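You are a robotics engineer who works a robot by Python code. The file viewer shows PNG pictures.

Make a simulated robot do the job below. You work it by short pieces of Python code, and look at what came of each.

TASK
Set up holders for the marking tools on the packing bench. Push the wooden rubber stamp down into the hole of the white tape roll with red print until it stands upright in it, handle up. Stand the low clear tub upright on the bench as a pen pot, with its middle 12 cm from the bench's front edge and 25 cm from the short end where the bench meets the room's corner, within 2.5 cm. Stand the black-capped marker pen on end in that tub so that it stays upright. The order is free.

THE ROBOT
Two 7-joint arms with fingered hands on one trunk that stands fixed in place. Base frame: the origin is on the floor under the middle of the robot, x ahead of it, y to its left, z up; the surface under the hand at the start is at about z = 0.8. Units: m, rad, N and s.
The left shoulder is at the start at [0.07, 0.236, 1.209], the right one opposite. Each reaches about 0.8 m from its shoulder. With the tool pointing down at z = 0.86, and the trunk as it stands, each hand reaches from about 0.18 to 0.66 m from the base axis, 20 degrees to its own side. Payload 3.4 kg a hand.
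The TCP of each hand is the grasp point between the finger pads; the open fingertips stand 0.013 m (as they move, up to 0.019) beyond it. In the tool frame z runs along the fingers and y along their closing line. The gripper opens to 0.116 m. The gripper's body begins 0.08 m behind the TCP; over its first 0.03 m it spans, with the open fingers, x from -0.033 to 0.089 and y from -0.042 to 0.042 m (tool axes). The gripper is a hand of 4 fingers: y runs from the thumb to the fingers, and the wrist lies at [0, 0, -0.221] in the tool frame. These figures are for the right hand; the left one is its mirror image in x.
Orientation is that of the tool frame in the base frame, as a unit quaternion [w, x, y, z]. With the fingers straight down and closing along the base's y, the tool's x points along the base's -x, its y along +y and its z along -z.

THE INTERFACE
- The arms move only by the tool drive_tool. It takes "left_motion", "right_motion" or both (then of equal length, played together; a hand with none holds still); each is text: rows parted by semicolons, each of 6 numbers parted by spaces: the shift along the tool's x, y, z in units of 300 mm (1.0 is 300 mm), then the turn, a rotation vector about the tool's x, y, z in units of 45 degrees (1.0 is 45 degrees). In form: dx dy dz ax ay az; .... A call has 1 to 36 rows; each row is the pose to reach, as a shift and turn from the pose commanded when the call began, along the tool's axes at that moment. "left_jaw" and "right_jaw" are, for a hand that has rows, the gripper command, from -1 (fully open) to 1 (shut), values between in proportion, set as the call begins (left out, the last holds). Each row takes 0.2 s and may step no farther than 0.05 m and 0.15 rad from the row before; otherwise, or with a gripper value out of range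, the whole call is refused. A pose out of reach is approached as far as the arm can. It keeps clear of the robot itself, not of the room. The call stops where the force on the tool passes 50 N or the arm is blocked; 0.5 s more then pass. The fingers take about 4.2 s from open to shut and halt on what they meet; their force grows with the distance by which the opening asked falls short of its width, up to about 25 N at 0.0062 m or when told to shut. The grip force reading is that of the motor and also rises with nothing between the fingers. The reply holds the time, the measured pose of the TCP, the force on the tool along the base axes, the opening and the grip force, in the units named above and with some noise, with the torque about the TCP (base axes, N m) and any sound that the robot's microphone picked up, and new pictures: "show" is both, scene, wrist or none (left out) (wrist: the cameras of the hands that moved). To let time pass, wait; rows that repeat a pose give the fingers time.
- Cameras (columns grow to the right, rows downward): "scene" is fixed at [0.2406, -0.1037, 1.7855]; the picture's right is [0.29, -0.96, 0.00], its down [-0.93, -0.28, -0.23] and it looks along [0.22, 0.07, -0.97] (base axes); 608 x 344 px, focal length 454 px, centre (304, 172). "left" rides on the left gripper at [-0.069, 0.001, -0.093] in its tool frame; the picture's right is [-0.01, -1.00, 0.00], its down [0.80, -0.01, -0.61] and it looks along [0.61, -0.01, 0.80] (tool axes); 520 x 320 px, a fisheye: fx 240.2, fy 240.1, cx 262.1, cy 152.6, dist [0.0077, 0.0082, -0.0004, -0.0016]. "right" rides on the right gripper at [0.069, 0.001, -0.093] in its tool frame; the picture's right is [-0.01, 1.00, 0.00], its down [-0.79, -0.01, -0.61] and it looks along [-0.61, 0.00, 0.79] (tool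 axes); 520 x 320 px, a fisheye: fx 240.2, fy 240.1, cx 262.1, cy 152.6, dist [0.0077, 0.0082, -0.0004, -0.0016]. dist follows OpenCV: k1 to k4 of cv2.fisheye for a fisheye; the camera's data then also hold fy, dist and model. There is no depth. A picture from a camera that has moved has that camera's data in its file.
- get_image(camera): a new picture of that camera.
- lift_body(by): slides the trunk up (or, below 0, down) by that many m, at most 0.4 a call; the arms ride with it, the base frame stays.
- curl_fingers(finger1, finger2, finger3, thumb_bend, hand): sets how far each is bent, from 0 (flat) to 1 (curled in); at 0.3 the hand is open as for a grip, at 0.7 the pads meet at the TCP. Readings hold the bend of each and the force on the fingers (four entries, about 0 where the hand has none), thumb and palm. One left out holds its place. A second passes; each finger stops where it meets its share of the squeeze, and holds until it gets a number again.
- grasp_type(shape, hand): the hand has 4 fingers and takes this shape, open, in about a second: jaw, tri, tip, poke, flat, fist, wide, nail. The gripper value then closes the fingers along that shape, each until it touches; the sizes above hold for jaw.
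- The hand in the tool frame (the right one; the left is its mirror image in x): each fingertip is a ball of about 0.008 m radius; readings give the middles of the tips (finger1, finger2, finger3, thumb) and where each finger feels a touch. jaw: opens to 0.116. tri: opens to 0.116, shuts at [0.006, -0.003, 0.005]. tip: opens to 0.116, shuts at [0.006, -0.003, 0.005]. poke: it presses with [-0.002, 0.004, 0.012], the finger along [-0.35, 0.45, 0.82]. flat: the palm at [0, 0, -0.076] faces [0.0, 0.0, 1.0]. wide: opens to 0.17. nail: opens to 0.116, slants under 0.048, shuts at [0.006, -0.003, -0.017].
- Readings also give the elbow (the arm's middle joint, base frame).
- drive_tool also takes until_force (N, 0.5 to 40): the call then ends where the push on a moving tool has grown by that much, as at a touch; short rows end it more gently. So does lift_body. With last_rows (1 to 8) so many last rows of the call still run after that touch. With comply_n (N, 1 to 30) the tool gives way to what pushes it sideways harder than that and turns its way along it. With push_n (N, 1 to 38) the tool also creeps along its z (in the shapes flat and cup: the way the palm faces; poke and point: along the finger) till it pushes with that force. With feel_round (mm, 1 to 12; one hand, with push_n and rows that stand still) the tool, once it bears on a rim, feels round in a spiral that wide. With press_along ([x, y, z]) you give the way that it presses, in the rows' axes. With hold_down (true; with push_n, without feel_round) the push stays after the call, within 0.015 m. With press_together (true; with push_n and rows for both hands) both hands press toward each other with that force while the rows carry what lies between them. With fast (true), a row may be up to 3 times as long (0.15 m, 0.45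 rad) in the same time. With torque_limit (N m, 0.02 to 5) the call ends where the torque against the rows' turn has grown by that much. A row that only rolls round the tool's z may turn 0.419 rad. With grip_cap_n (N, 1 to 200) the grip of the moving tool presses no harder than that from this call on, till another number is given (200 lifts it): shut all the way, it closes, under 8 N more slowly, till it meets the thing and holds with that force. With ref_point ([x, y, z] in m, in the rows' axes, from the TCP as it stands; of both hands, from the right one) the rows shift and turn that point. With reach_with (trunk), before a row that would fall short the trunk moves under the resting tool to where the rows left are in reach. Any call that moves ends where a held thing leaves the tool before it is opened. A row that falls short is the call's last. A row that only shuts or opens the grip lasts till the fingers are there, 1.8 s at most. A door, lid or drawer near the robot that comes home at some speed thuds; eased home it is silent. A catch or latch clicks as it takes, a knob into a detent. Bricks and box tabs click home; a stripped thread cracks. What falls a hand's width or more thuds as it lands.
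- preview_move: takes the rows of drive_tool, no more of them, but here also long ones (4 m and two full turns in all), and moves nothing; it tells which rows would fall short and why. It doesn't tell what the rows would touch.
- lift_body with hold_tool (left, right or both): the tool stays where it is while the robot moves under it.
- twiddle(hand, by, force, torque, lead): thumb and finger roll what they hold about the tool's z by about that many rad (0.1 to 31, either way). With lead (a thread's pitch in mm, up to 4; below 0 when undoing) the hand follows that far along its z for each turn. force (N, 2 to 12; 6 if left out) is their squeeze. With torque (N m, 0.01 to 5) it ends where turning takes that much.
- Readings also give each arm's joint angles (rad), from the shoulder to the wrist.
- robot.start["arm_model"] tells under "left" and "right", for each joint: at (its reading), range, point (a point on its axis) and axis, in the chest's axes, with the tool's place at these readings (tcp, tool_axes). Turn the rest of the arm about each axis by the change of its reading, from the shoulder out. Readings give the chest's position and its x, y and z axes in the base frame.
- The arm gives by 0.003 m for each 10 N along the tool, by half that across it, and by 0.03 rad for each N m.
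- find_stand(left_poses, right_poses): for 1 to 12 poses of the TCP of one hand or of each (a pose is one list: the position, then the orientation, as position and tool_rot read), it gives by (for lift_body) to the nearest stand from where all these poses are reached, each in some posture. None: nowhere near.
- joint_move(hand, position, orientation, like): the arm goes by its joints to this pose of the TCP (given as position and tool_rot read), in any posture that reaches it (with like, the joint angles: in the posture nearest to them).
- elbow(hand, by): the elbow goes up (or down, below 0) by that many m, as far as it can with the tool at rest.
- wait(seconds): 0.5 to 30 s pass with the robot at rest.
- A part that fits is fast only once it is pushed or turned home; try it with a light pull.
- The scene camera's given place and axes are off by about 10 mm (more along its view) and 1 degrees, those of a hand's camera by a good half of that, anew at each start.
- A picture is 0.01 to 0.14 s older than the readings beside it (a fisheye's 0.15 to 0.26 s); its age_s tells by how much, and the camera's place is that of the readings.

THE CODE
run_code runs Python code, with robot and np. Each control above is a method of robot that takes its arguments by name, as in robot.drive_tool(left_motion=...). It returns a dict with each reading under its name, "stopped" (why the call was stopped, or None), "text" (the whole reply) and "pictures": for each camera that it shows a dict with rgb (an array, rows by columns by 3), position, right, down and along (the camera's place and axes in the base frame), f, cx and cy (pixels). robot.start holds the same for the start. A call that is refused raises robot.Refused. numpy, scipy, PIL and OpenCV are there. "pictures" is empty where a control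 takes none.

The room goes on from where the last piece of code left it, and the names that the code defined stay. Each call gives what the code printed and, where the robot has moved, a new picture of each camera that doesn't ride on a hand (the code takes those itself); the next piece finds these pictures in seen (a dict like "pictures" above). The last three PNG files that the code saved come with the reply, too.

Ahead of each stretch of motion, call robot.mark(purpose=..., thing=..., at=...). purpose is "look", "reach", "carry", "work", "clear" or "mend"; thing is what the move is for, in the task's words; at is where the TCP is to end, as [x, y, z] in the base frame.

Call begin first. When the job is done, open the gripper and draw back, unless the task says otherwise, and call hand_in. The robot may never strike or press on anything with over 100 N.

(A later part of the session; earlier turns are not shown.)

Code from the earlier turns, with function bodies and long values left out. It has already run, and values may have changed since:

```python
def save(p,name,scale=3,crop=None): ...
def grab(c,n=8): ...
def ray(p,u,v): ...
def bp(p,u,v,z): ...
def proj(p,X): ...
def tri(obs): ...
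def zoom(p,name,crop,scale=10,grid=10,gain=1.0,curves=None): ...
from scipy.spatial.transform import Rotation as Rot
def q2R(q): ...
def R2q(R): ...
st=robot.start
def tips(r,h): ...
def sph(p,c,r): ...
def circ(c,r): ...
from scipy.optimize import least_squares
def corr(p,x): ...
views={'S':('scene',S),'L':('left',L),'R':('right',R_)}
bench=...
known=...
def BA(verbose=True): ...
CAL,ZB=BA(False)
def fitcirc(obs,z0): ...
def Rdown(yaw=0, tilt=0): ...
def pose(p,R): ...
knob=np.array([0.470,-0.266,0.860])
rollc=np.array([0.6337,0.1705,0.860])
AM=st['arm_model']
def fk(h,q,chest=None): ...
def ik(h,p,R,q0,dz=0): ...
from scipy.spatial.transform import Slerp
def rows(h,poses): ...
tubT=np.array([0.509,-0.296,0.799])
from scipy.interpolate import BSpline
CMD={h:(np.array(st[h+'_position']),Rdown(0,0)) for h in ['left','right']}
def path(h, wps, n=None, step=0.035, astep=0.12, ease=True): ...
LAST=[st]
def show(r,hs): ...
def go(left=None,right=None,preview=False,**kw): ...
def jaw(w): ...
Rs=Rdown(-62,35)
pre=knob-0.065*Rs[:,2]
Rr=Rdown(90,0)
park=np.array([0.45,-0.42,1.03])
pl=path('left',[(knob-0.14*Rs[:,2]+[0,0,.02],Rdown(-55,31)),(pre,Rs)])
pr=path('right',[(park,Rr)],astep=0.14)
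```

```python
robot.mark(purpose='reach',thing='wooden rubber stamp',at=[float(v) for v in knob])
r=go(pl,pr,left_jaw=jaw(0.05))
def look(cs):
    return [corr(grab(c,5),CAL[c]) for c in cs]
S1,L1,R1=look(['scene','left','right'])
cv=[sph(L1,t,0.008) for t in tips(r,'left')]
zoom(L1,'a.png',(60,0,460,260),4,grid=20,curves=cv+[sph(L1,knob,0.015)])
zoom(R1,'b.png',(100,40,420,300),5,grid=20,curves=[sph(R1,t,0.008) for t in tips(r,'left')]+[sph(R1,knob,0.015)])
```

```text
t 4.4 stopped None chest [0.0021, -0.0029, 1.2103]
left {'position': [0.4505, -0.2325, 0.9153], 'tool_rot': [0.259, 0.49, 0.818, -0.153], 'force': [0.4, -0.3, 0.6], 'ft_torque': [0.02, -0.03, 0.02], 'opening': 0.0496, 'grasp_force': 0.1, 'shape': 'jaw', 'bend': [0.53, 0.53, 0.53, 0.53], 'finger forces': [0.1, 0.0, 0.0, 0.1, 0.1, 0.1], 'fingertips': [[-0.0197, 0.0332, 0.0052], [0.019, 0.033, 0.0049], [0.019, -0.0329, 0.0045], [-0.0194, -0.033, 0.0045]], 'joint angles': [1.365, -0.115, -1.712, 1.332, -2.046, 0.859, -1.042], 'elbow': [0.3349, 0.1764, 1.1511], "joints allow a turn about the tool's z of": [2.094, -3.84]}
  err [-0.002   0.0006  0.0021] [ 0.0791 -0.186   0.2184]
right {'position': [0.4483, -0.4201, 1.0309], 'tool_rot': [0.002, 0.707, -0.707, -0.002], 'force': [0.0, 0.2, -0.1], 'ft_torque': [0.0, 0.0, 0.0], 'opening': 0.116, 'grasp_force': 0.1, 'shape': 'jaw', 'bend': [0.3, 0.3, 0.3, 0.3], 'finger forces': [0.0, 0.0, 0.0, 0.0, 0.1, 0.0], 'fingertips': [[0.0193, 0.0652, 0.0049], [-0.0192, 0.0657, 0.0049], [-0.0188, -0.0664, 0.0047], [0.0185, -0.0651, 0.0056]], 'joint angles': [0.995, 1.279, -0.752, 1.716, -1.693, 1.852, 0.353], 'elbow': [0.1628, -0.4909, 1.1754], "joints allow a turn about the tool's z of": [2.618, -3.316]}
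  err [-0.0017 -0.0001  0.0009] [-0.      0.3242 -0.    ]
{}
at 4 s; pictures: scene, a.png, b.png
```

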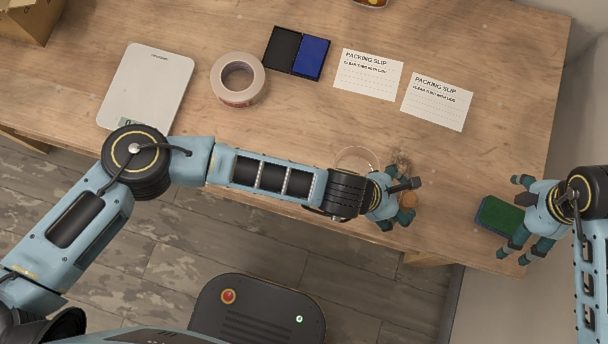

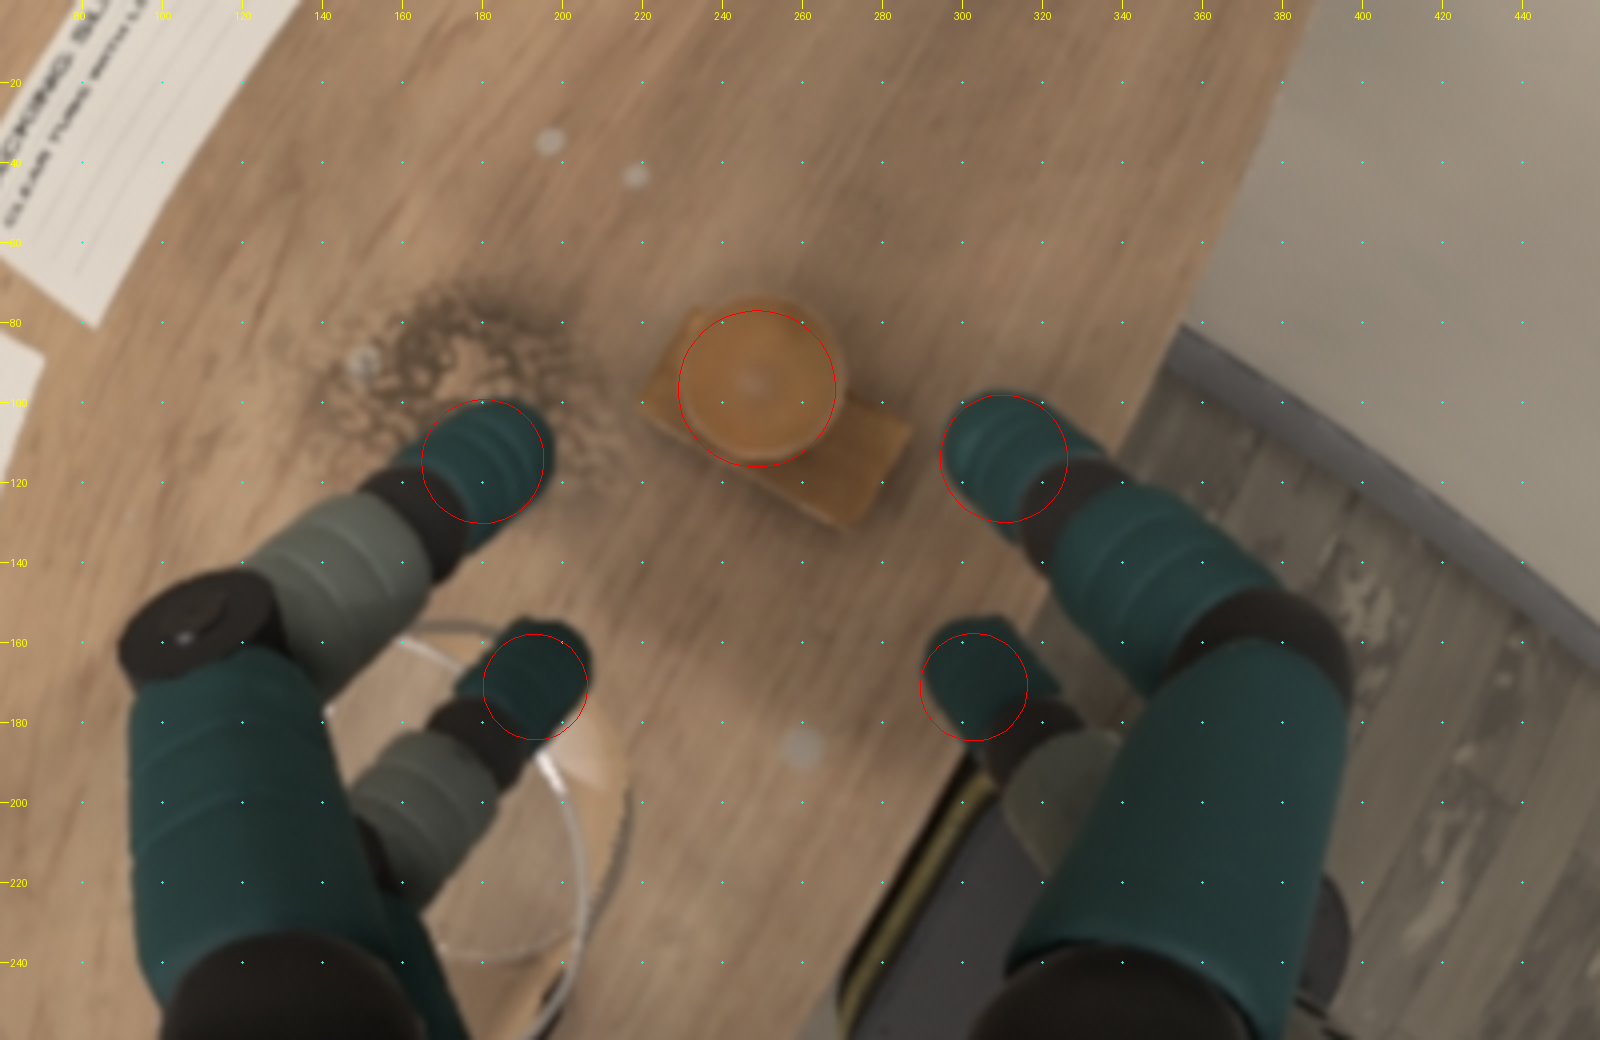

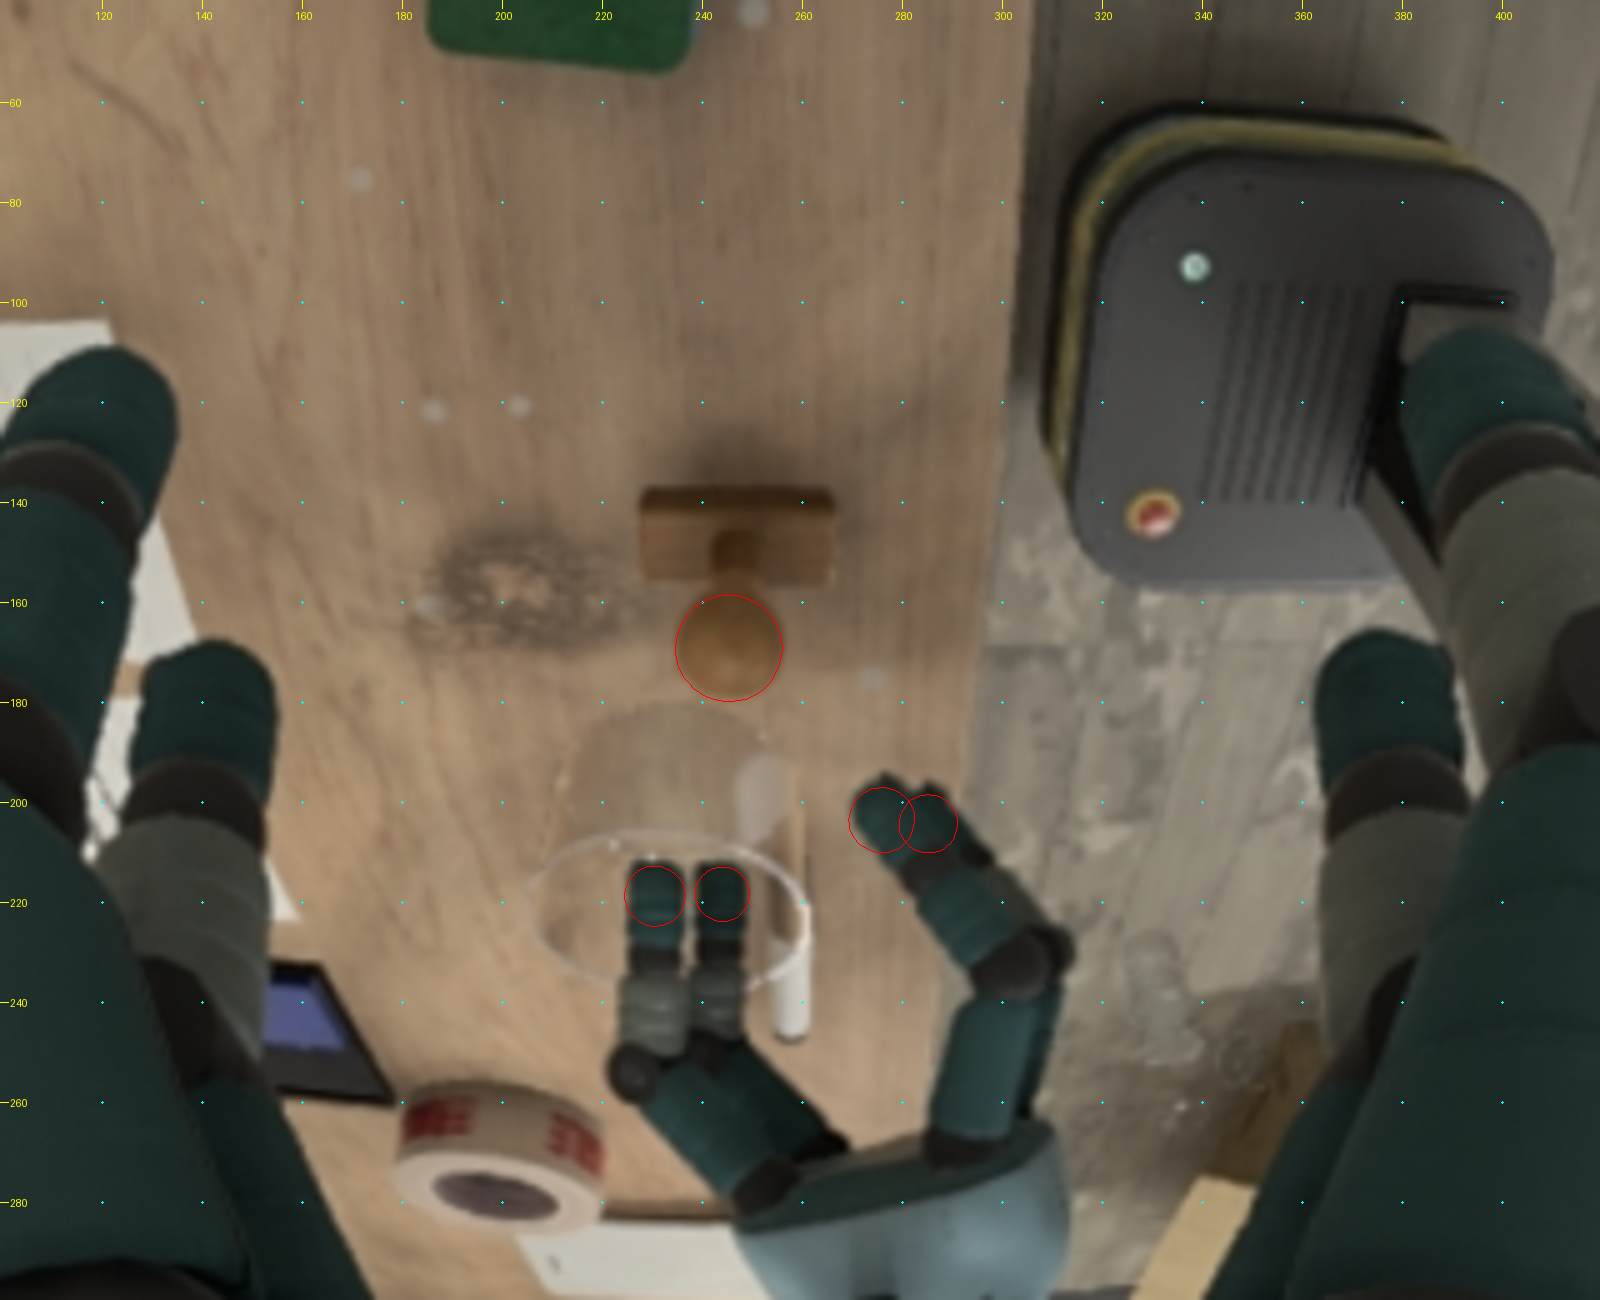

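```python
def raw(c): return grab(c,5)
views['L1']=('left',raw('left'));views['R1']=('right',raw('right'))
for i,d in {0:{'L1':(150.3,90),'R1':(185,160.7)},1:{'L1':(197,34.7),'R1':(186.3,121.8)},2:{'L1':(218.3,43.5),'R1':(203.4,120.6)},3:{'L1':(260,186.5),'R1':(274,175)},
  7:{'L1':(83.3,82)},8:{'L1':(71,88.5)},12:{'R1':(171.5,75.3)},13:{'R1':(250.5,41.7)},6:{'R1':(121,103.5)}}.items(): bench[i].update(d)
t1=tips(r,'left')
known+=[('L1',t1[0],(182,114.5),2),('L1',t1[1],(194.5,168.5),2),('L1',t1[2],(303,167.5),2),('L1',t1[3],(310.5,113),2),
 ('R1',t1[0],(230.7,217.7),1),('R1',t1[1],(243.8,217.5),1),('R1',t1[3],(276.3,202.5),1)]
CAL,ZB=BA(False);print(CAL,ZB)
V={k:corr(p,CAL[c]) for k,(c,p) in views.items()}
kn,e=tri([(V['S'],409.8,199),(V['R'],313,93.7),(V['L'],433.5,119),(V['L1'],250,94),(V['R1'],245.7,168.7)]);print(kn,e)
for t in [30,31,32,33]:
    R=Rdown(-62,t);go(path('left',[(kn-0.004*R[:,2],R)],step=0.015),preview=True)
```

```text
{'scene': array([ 0.0012,  0.0018, -0.0006,  0.0094,  0.0003, -0.0042]), 'left': array([ 0.0096,  0.0001, -0.0119, -0.0122, -0.0042,  0.0111]), 'right': array([ 0.0023, -0.0054,  0.0076,  0.0024,  0.003 ,  0.    ])} 0.7997723151470271
[ 0.4699 -0.2664  0.8606] [0.0011529647423943548, 0.0008168690653663324, 0.0001414915270554751, 0.0009391529865597062, 0.000267470036793352]
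7 every row is in reach
left fingertips at the last pose, as now bent (base frame): [[0.505, -0.264, 0.871], [0.49, -0.235, 0.852], [0.431, -0.266, 0.852], [0.447, -0.295, 0.871]]
7 every row is in reach
left fingertips at the last pose, as now bent (base frame): [[0.505, -0.264, 0.871], [0.49, -0.235, 0.851], [0.431, -0.266, 0.851], [0.447, -0.295, 0.871]]
7 every row is in reach
left fingertips at the last pose, as now bent (base frame): [[0.505, -0.264, 0.871], [0.49, -0.235, 0.851], [0.432, -0.266, 0.851], [0.447, -0.295, 0.871]]
7 every row is in reach
left fingertips at the last pose, as now bent (base frame): [[0.505, -0.264, 0.871], [0.49, -0.235, 0.851], [0.432, -0.266, 0.851], [0.447, -0.295, 0.871]]
at 4 s; pictures: scene
```

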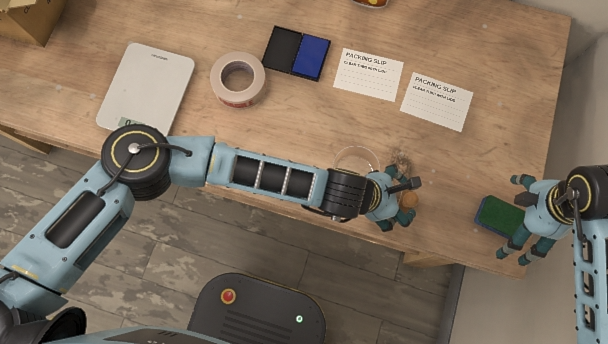

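```python
Rs=Rdown(-62,31);g=kn-0.004*Rs[:,2]
robot.mark(purpose='reach',thing='wooden rubber stamp',at=[float(v) for v in g])
r=go(path('left',[(g+[0.0015,-0.0003,-0.0015],Rs)],step=0.017),left_jaw=jaw(0.03))
print('knob in tool',q2R(r['left_tool_rot']).T@(kn-r['left_position']))
L1,R1=look(['left','right'])
zoom(L1,'a.png',(130,30,370,230),6,grid=20,curves=[sph(L1,t,0.008) for t in tips(r,'left')]+[sph(L1,kn,0.0155)])
zoom(R1,'b.png',(180,120,320,250),8,grid=20,curves=[sph(R1,t,0.008) for t in tips(r,'left')]+[sph(R1,kn,0.0155)])
```

```text
t 6.2 stopped None chest [0.0021, -0.0031, 1.2103]
left {'position': [0.4711, -0.2618, 0.8649], 'tool_rot': [0.229, 0.496, 0.826, -0.138], 'force': [-0.5, -0.3, -0.4], 'ft_torque': [0.02, -0.03, -0.01], 'opening': 0.0303, 'grasp_force': 0.0, 'shape': 'jaw', 'bend': [0.6, 0.6, 0.6, 0.59], 'finger forces': [0.1, 0.0, 0.1, 0.1, 0.0, 0.0], 'fingertips': [[-0.0193, 0.0229, 0.0053], [0.0191, 0.0231, 0.005], [0.0185, -0.0231, 0.0054], [-0.0195, -0.0235, 0.0035]], 'joint angles': [1.253, -0.347, -1.73, 0.888, -1.916, 0.819, -1.302], 'elbow': [0.3049, 0.1172, 1.1314], "joints allow a turn about the tool's z of": [1.745, -2.618]}
  err [0.0007 0.0031 0.0023] [-0.0383  0.0321  0.0189]
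{}
knob in tool [-0.0008 -0.0032  0.0055]
at 6 s; pictures: scene, a.png, b.png
```

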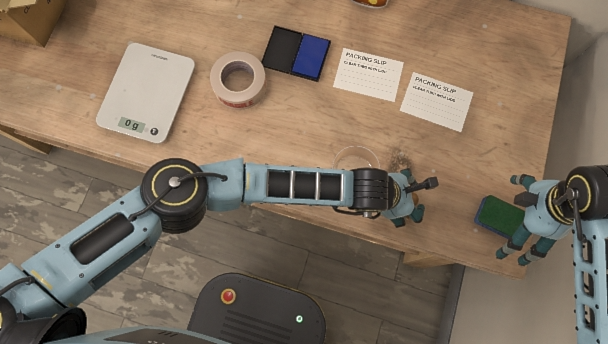

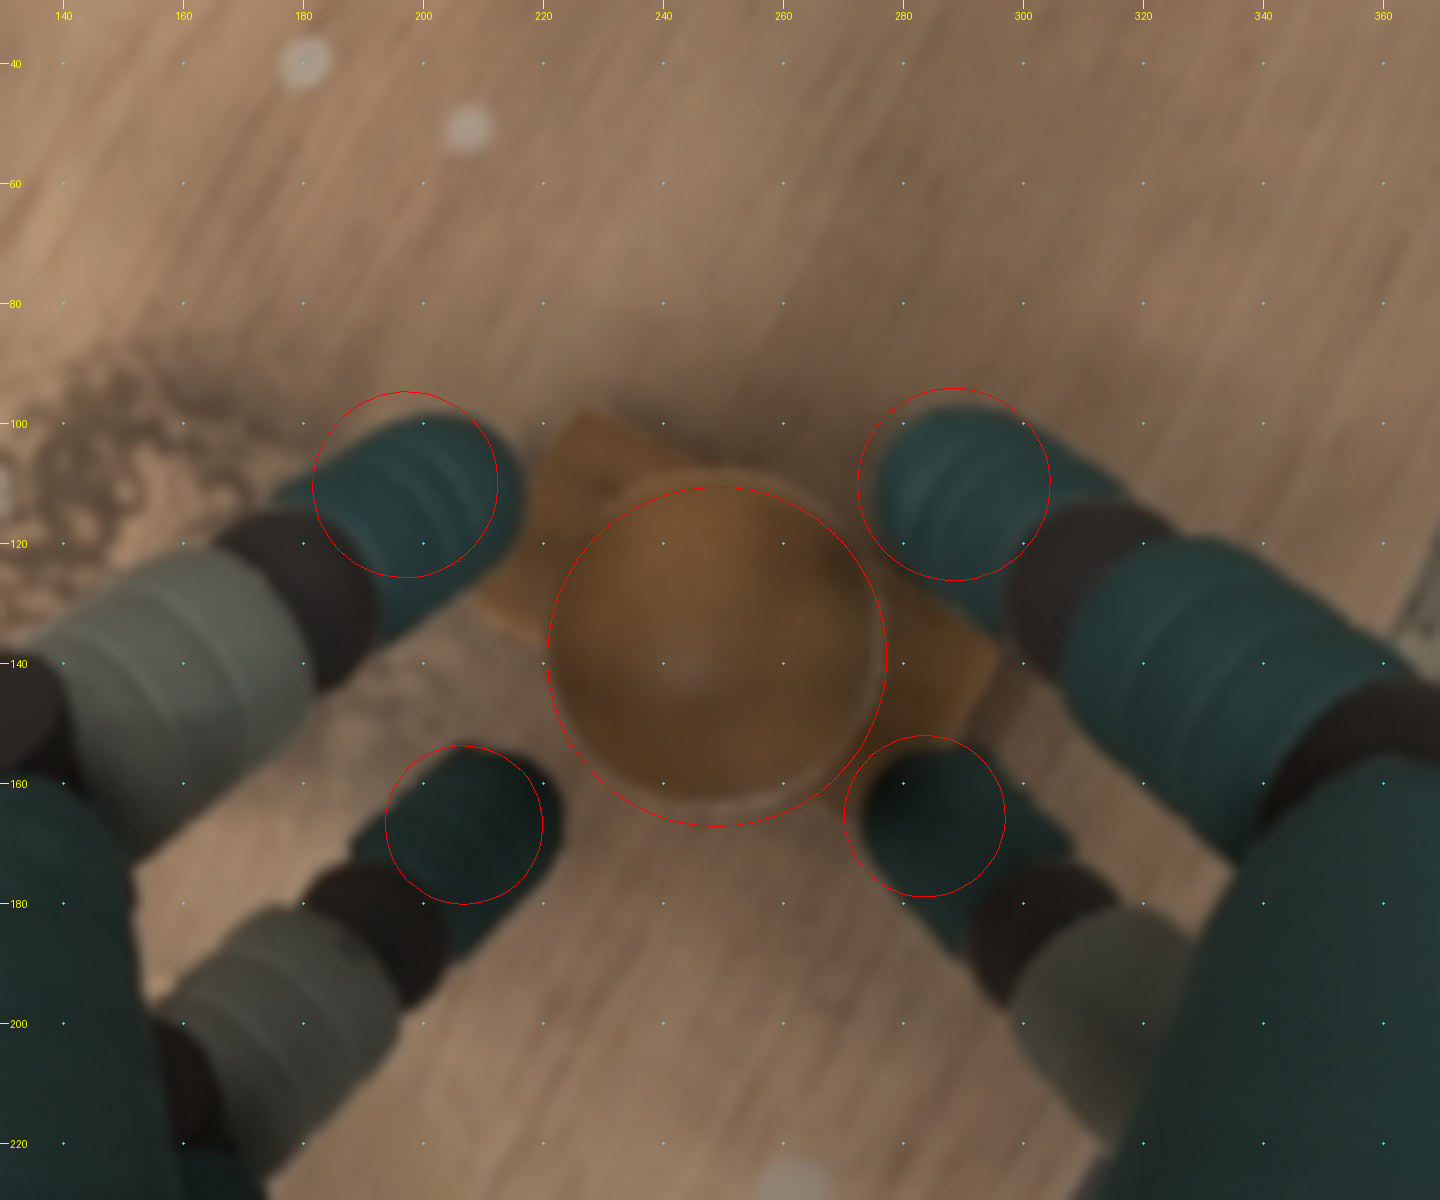

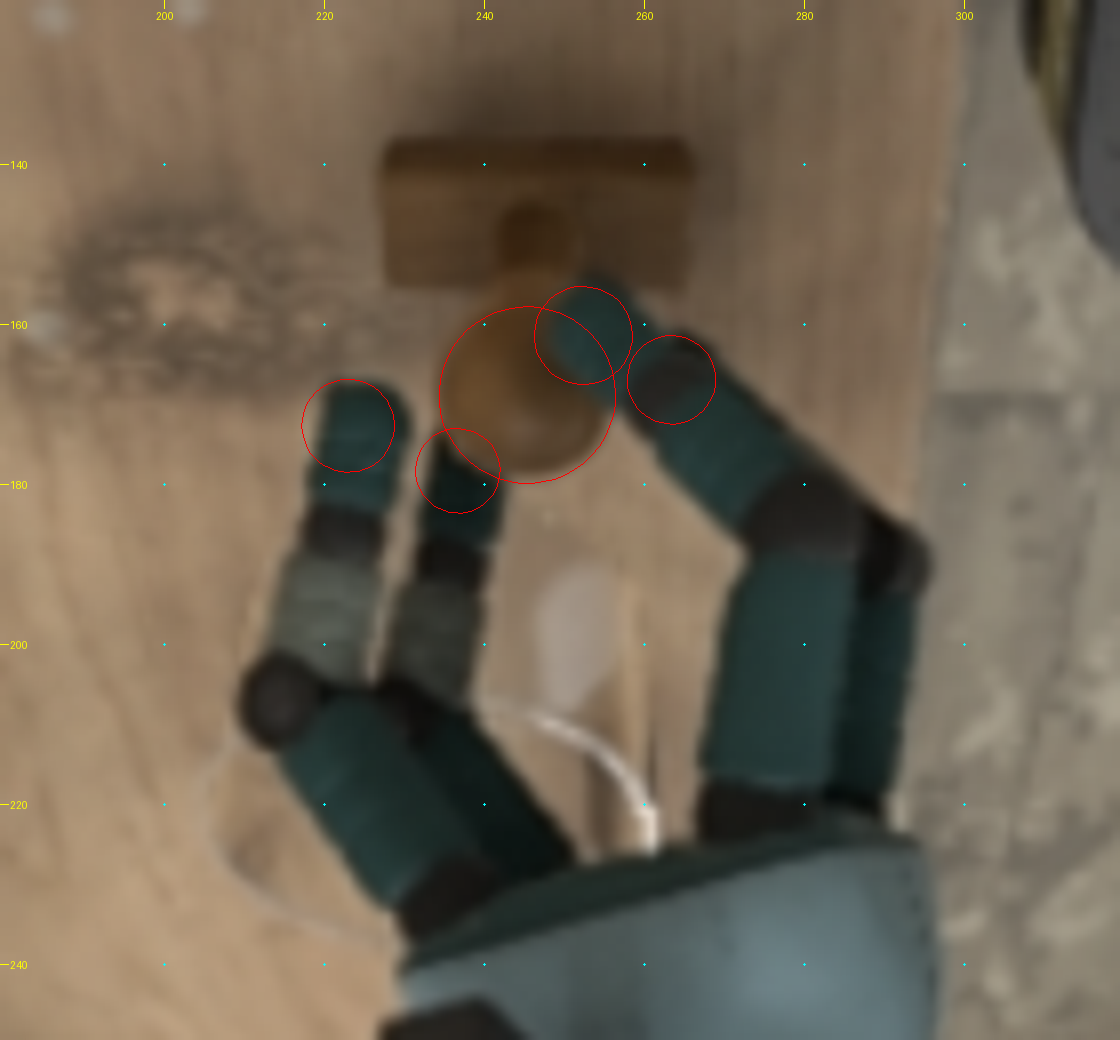

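```python
p=CMD['left'][0]+Rs@np.array([-0.001,-0.0013,0.0025])
r=go([(p,Rs)]*8,left_jaw=1,grip_cap_n=10)
L1,R1=look(['left','right'])
zoom(L1,'a.png',(130,30,370,230),6,grid=20,curves=[sph(L1,t,0.008) for t in tips(r,'left')]+[sph(L1,kn,0.0155)])
zoom(R1,'b.png',(180,120,320,250),8,grid=20,curves=[sph(R1,t,0.008) for t in tips(r,'left')]+[sph(R1,kn,0.0155)])
```

```text
t 7.8 stopped None chest [0.0021, -0.0032, 1.2103]
left {'position': [0.4697, -0.2654, 0.863], 'tool_rot': [0.229, 0.497, 0.826, -0.138], 'force': [-0.3, 1.0, 0.5], 'mean force': [-0.12, 0.06, 0.08], 'ft_torque': [-0.02, -0.01, -0.01], 'opening': 0.009, 'grasp_force': 9.5, 'shape': 'jaw', 'bend': [0.7, 0.7, 0.7, 0.67], 'finger forces': [10.8, 7.3, 10.7, 0.0, 7.0, 0.1], 'fingertips': [[-0.0192, 0.0076, 0.0025], [0.0185, 0.0085, 0.003], [0.0187, -0.0084, 0.0045], [-0.0186, -0.0099, 0.0037]], 'touch': [[-0.0142, 0.0061, 0.0018], [0.0129, 0.0047, 0.0042], [0.0134, -0.0056, 0.0039], [-0.0138, -0.0083, 0.0009]], 'joint angles': [1.248, -0.367, -1.73, 0.862, -1.915, 0.815, -1.312], 'elbow': [0.3029, 0.1114, 1.1293], "joints allow a turn about the tool's z of": [1.745, -2.094]}
  err [-0.0006  0.002   0.0021] [-0.0121  0.0163 -0.0758]
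{}
at 8 s; pictures: scene, a.png, b.png
```

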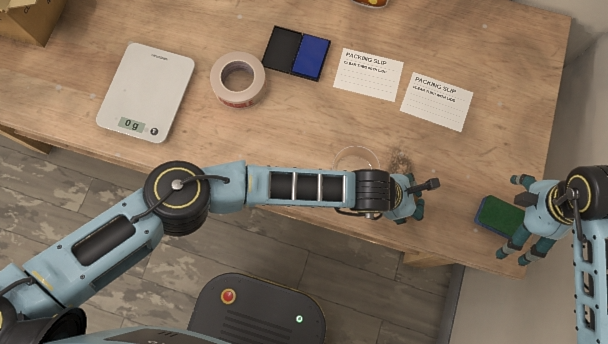

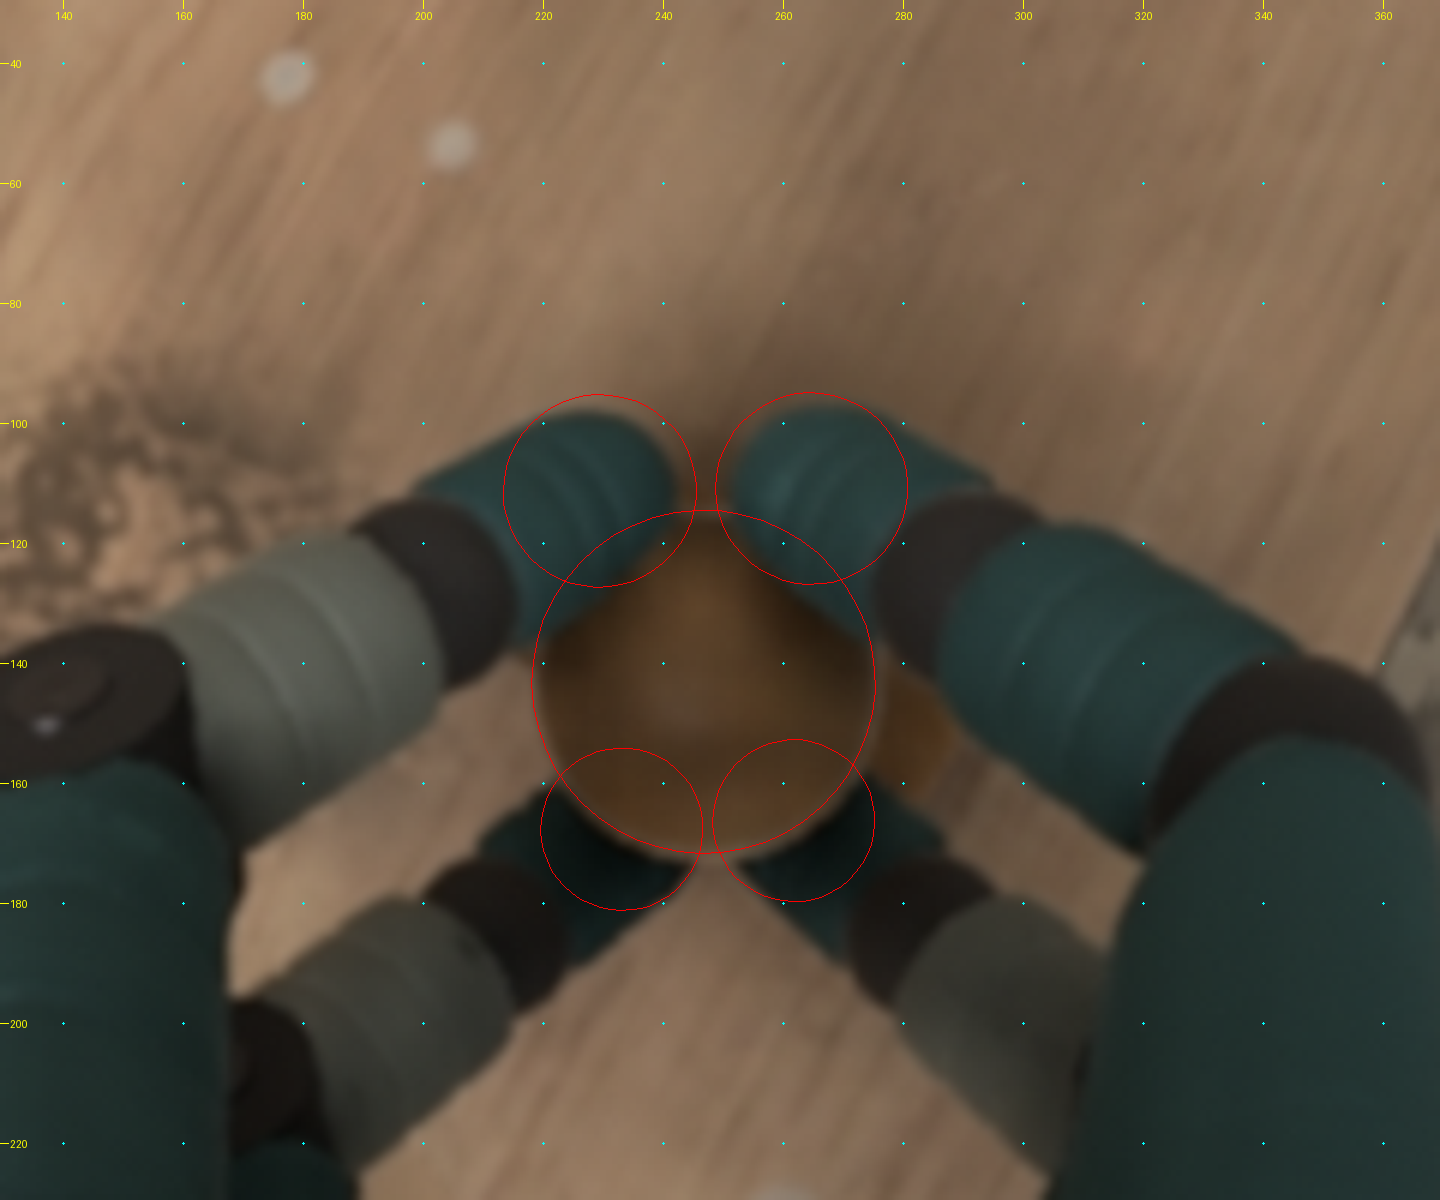

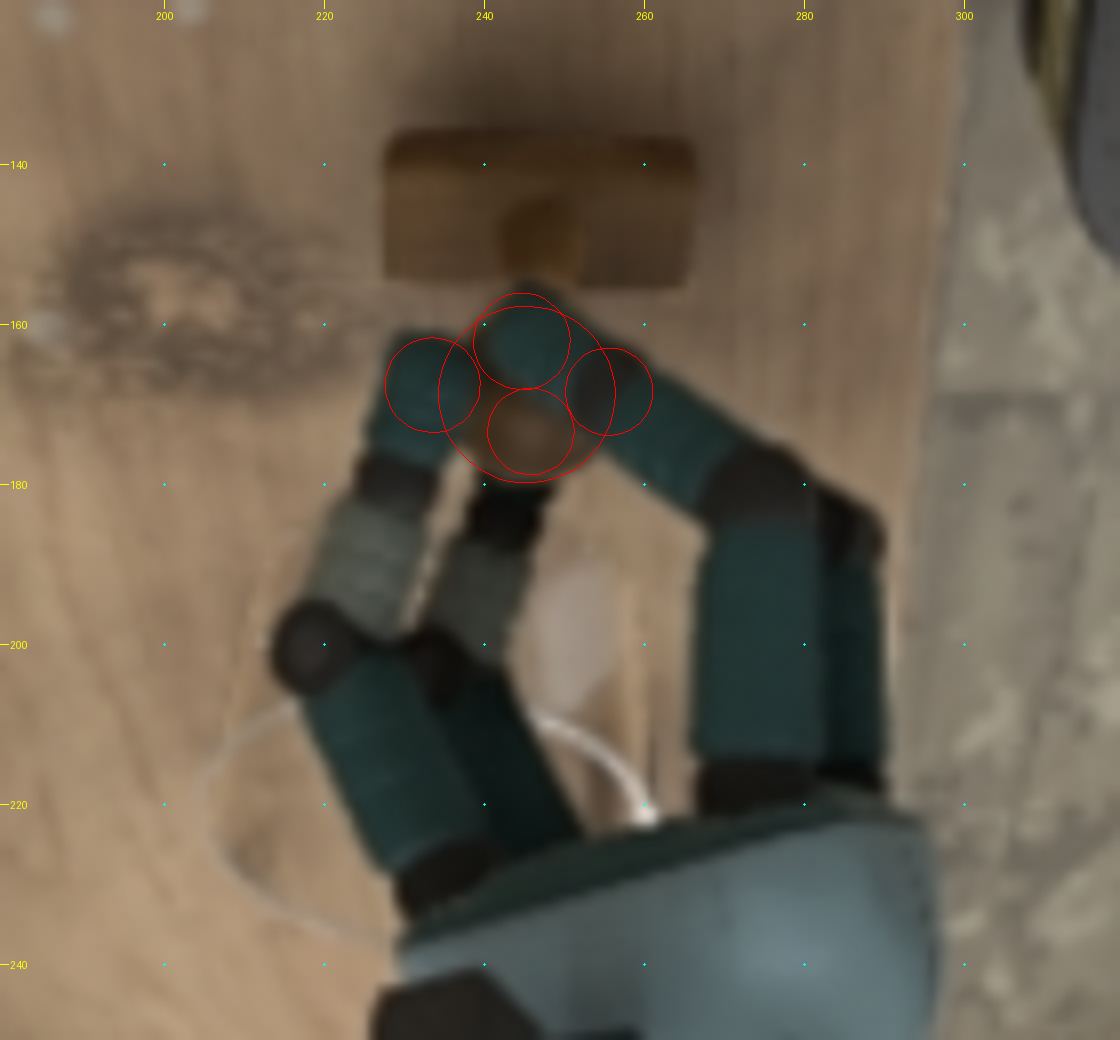

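```python
hole=fitcirc([(V['S'],[(220.3,76),(253.7,76),(237,60.3),(237,90.7),(225,65.5),(249,86)]),(V['L'],[(155.5,12),(205.3,10),(180,35.8),(162,28),(198,28)])],0.85)[0];print(hole)
p0=CMD['left'][0];Rh=Rdown(-45,31)
above=np.array([hole[0],hole[1],0.928])
pl=path('left',[(p0+[0,0.003,0.10],Rs),(p0+[0.03,0.08,0.105],Rdown(-59,31)),(above+[-0.02,-0.06,0.035],Rdown(-47,31)),(above+[0,0,0.03],Rh),(above,Rh)],step=0.035)
for a in pl: print(a[0])
go(pl,preview=True)
robot.mark(purpose='carry',thing='wooden rubber stamp',at=[float(hole[0]),float(hole[1]),0.863])
r=go(pl)
S1,L1,R1=look(['scene','left','right'])
cv=[circ(hole[:3],hole[3]),circ([hole[0],hole[1],ZB],hole[3])]
zoom(L1,'a.png',(130,30,370,230),6,grid=20,curves=cv)
zoom(S1,'b.png',(190,20,290,120),10,curves=cv)
zoom(R1,'c.png',(160,245,240,320),12,curves=cv)
```

```text
[0.6331 0.1705 0.8488 0.0373]
[ 0.4703 -0.267   0.872 ]
[ 0.4708 -0.2652  0.894 ]
[ 0.4728 -0.259   0.9265]
[ 0.4783 -0.244   0.9551]
[ 0.4895 -0.2151  0.964 ]
[ 0.5014 -0.1841  0.9647]
[ 0.5132 -0.1532  0.965 ]
[ 0.525  -0.1222  0.965 ]
[ 0.5367 -0.0912  0.9649]
[ 0.5485 -0.0602  0.9647]
[ 0.5602 -0.0292  0.9644]
[0.5719 0.0019 0.964 ]
[0.5836 0.0329 0.9636]
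[0.5953 0.0639 0.9631]
[0.6068 0.095  0.9624]
[0.6181 0.1262 0.9614]
[0.6286 0.1568 0.9559]
[0.6327 0.1693 0.9389]
[0.6331 0.1705 0.928 ]
19 every row is in reach
left fingertips at the last pose, as now bent (base frame): [[0.649, 0.166, 0.936], [0.626, 0.189, 0.917], [0.615, 0.176, 0.916], [0.637, 0.153, 0.936]]
t 12.2 stopped None chest [0.0025, -0.0007, 1.2095]
left {'position': [0.6317, 0.1728, 0.9287], 'tool_rot': [0.245, 0.37, 0.89, -0.103], 'force': [0.2, 1.2, -0.8], 'ft_torque': [-0.01, 0.01, -0.01], 'opening': 0.0, 'grasp_force': 6.9, 'shape': 'jaw', 'bend': [0.72, 0.71, 0.71, 0.72], 'finger forces': [0.0, 0.1, 0.0, 0.0, 0.0, 0.0], 'fingertips': [[-0.019, 0.004, 0.0042], [0.0204, 0.0066, 0.0045], [0.0191, -0.0056, 0.0044], [-0.0183, -0.0078, 0.0045]], 'joint angles': [1.347, 0.749, -1.511, 1.347, -1.588, 0.916, -1.806], 'elbow': [0.2854, 0.4018, 1.1653], "joints allow a turn about the tool's z of": [1.047, -4.712]}
  err [-0.0014  0.0023  0.0007] [ 0.0371  0.2021 -0.1807]
{}
at 12 s; pictures: scene, a.png, b.png, c.png
```

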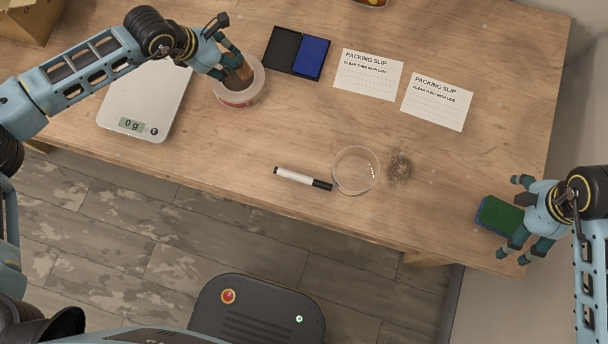

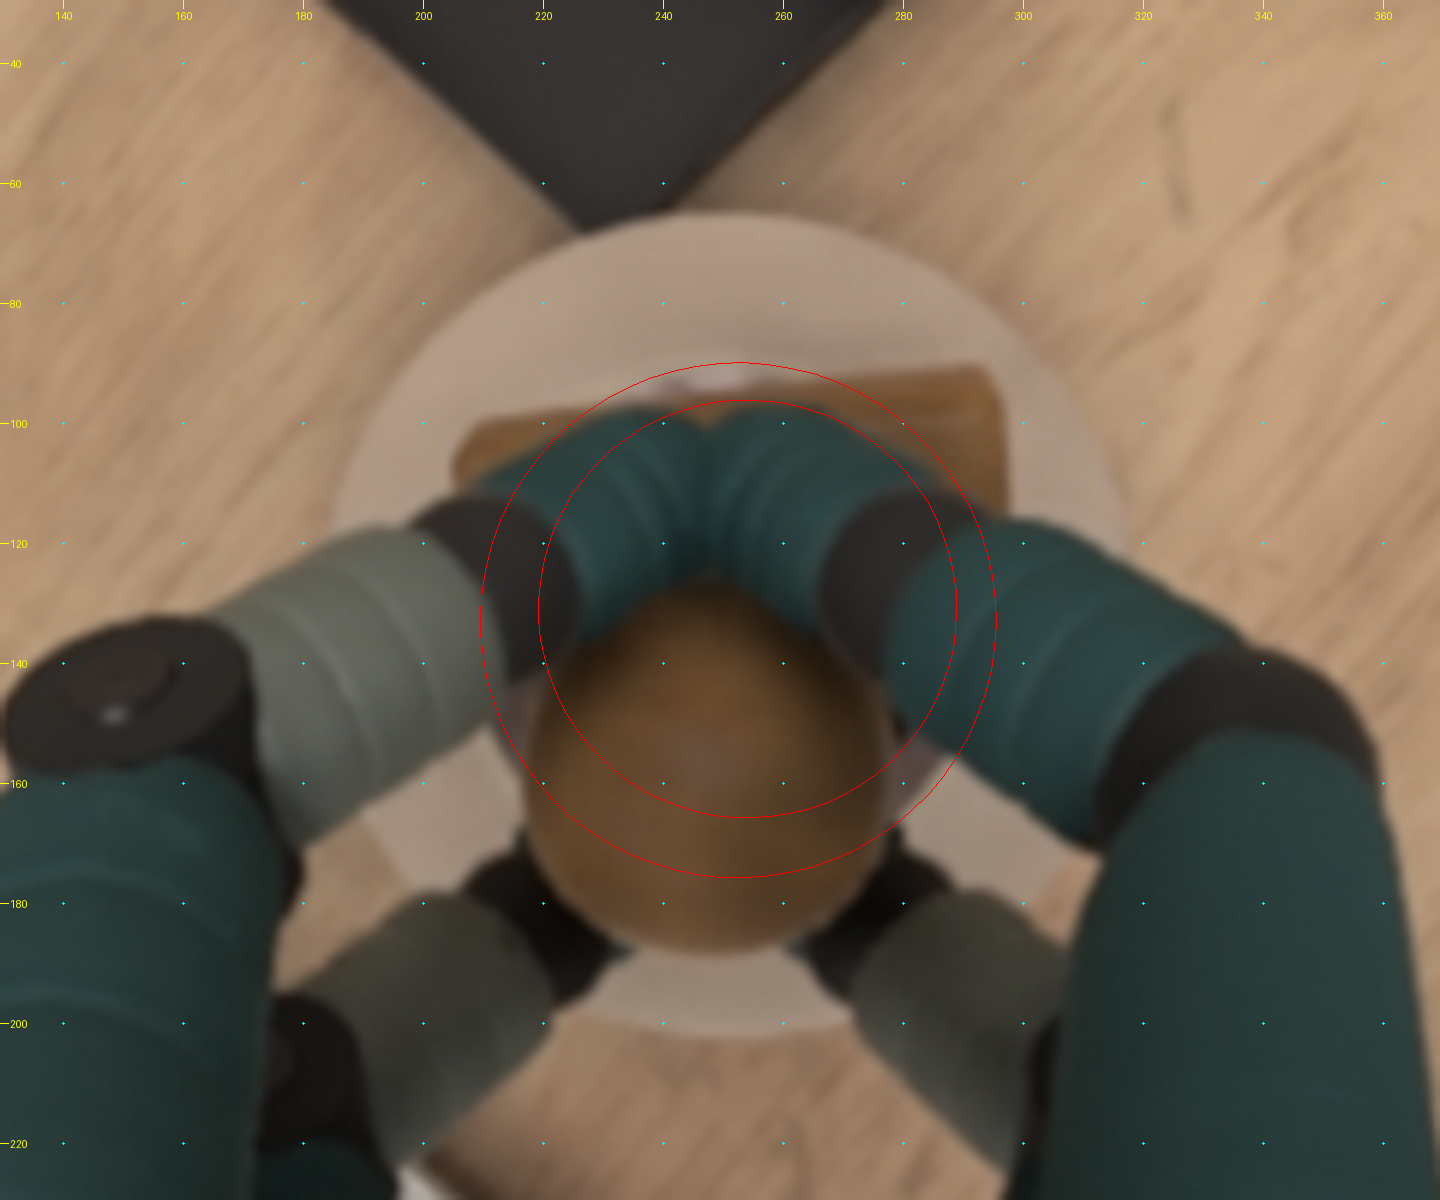

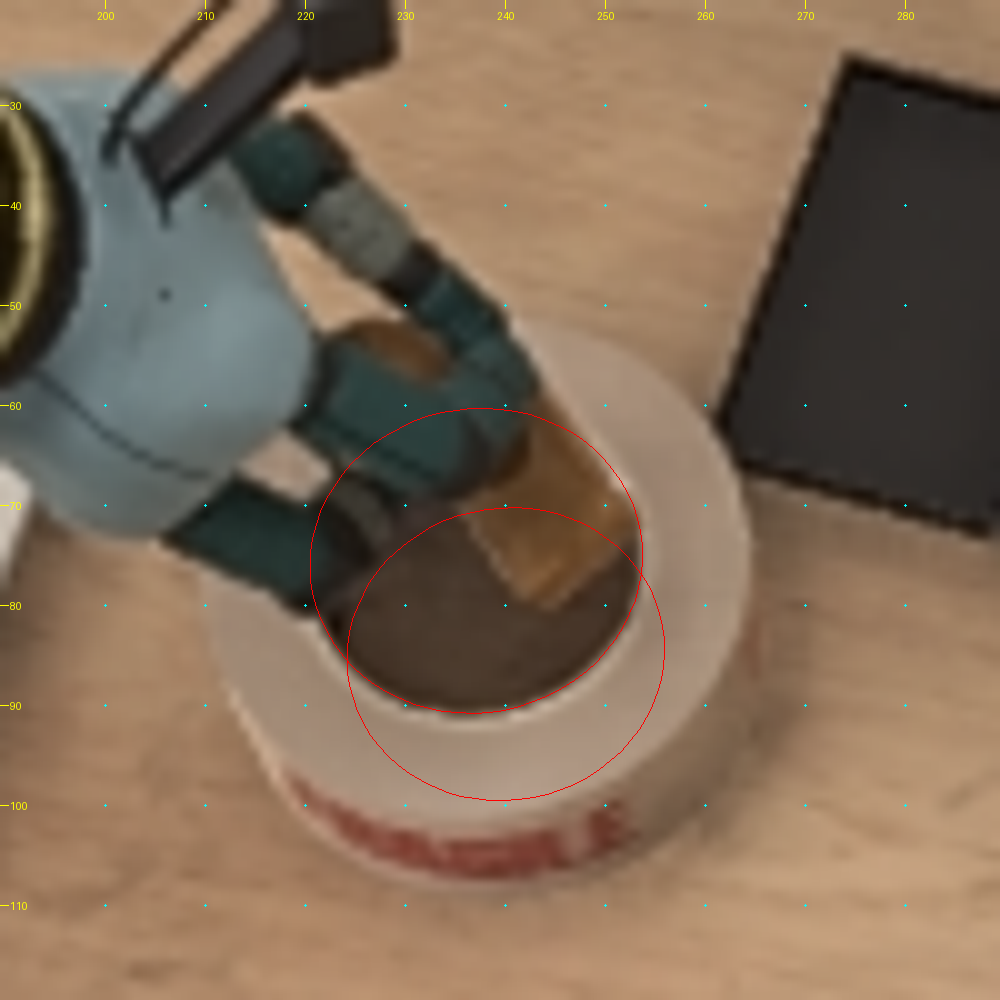

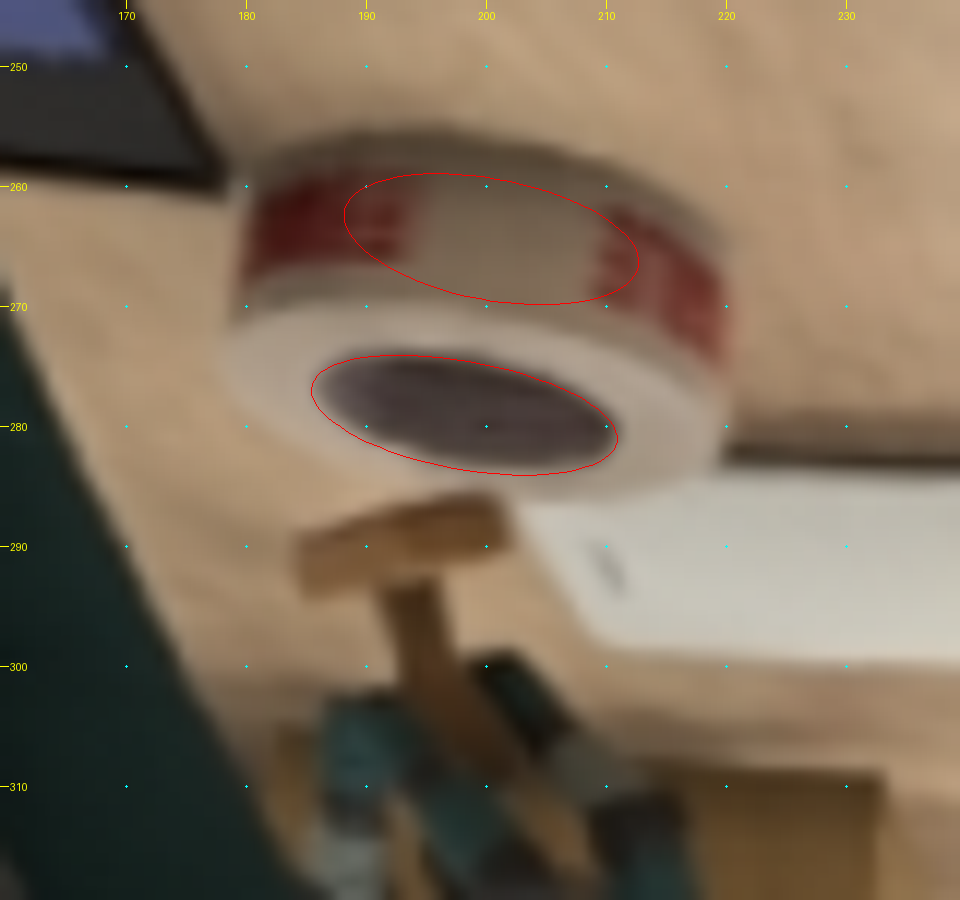

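```python
def stamp_curves(c,R):
    a,b=0.030,0.0145
    ring=lambda z:np.array([[b,a,z],[b,-a,z],[-b,-a,z],[-b,a,z],[b,a,z]])
    return [c+ring(0.0445)@R.T,c+ring(0.0605)@R.T,c+np.array([[0,0,0],[0,0,0.0445]])@R.T]
Rt=q2R(r['left_tool_rot']);pt=np.array(r['left_position'])
ob=[(L1,[0,0,0],(247.5,157.5),1),(S1,[0,0,0],(228.5,59.5),1),(R1,[0,0,0.0445],(193.5,291.5),0.7),
    (L1,[-0.0145,0.03,0.0605],(208,99),1.5),(L1,[-0.0145,-0.03,0.0605],(294.5,89.5),1.5),(L1,[-0.0145,-0.03,0.0445],(297.5,98),1.5),(L1,[-0.0145,0.03,0.0445],(204,107),1.5),
    (S1,[0.0145,-0.03,0.0605],(243.8,81),1),(S1,[-0.0145,-0.03,0.0605],(254,72.3),1)]
def res(x):
    R=Rt@Rot.from_rotvec(x[3:]).as_matrix();c=pt+Rt@x[:3]
    return np.r_[np.concatenate([(proj(p,c+R@np.array(X))-uv)/s for p,X,uv,s in ob]),(0.0155*240/np.linalg.norm(c-L1['position'])-31)/0.5]
s=least_squares(res,np.zeros(6));print(s.x[:3],np.degrees(s.x[3:]),np.round(s.fun,1))
Rst=Rt@Rot.from_rotvec(s.x[3:]).as_matrix();cst=pt+Rt@s.x[:3];print('axis',Rst[:,2],np.degrees(np.arccos(-Rst[2,2])),cst,cst+0.0605*Rst[:,2])
cv=stamp_curves(cst,Rst)
zoom(L1,'a.png',(130,30,370,230),6,grid=20,curves=cv+[sph(L1,cst,0.0155)])
zoom(S1,'b.png',(190,20,290,120),10,curves=cv+[sph(S1,cst,0.0155)])
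zoom(R1,'c.png',(160,245,240,320),12,curves=cv+[sph(R1,cst,0.0155)])
for yw,t in [(-45,0),(-45,5),(-45,10),(-10,3),(-10,6),(-10,10)]:
    print(yw,t);go([(above+[0,0,0.005],Rdown(yw,t)),(np.array([hole[0],hole[1],0.852]),Rdown(yw,t))],preview=True)
```

```text
[ 0.0017 -0.0015 -0.0084] [ 0.528   6.9243 -5.6462] [ 0.4  0.  -0.8 -0.7 -0.1  1.5  1.  -0.1 -0.7  0.6 -0.9 -0.4  0.3 -0.4
  0.5  0.2  0.   0.2 -0.6]
axis [ 0.274  -0.2998 -0.9138] 23.962840852336225 [0.6265 0.1758 0.9351] [0.6431 0.1577 0.8798]
-45 0
2 every row is in reach
left fingertips at the last pose, as now bent (base frame): [[0.647, 0.162, 0.849], [0.622, 0.19, 0.848], [0.613, 0.182, 0.848], [0.64, 0.154, 0.849]]
-45 5
2 every row is in reach
left fingertips at the last pose, as now bent (base frame): [[0.647, 0.162, 0.851], [0.622, 0.19, 0.847], [0.614, 0.181, 0.847], [0.64, 0.154, 0.851]]
-45 10
2 every row is in reach
left fingertips at the last pose, as now bent (base frame): [[0.648, 0.162, 0.853], [0.623, 0.189, 0.845], [0.614, 0.181, 0.845], [0.64, 0.154, 0.853]]
-10 3
2 every row is in reach
left fingertips at the last pose, as now bent (base frame): [[0.651, 0.173, 0.85], [0.614, 0.182, 0.847], [0.612, 0.17, 0.847], [0.649, 0.162, 0.85]]
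-10 6
2 every row is in reach
left fingertips at the last pose, as now bent (base frame): [[0.651, 0.173, 0.851], [0.614, 0.182, 0.846], [0.612, 0.17, 0.846], [0.649, 0.162, 0.851]]
-10 10
2 every row is in reach
left fingertips at the last pose, as now bent (base frame): [[0.651, 0.173, 0.853], [0.614, 0.181, 0.845], [0.612, 0.17, 0.845], [0.649, 0.162, 0.853]]
at 12 s; pictures: scene, a.png, b.png, c.png
```

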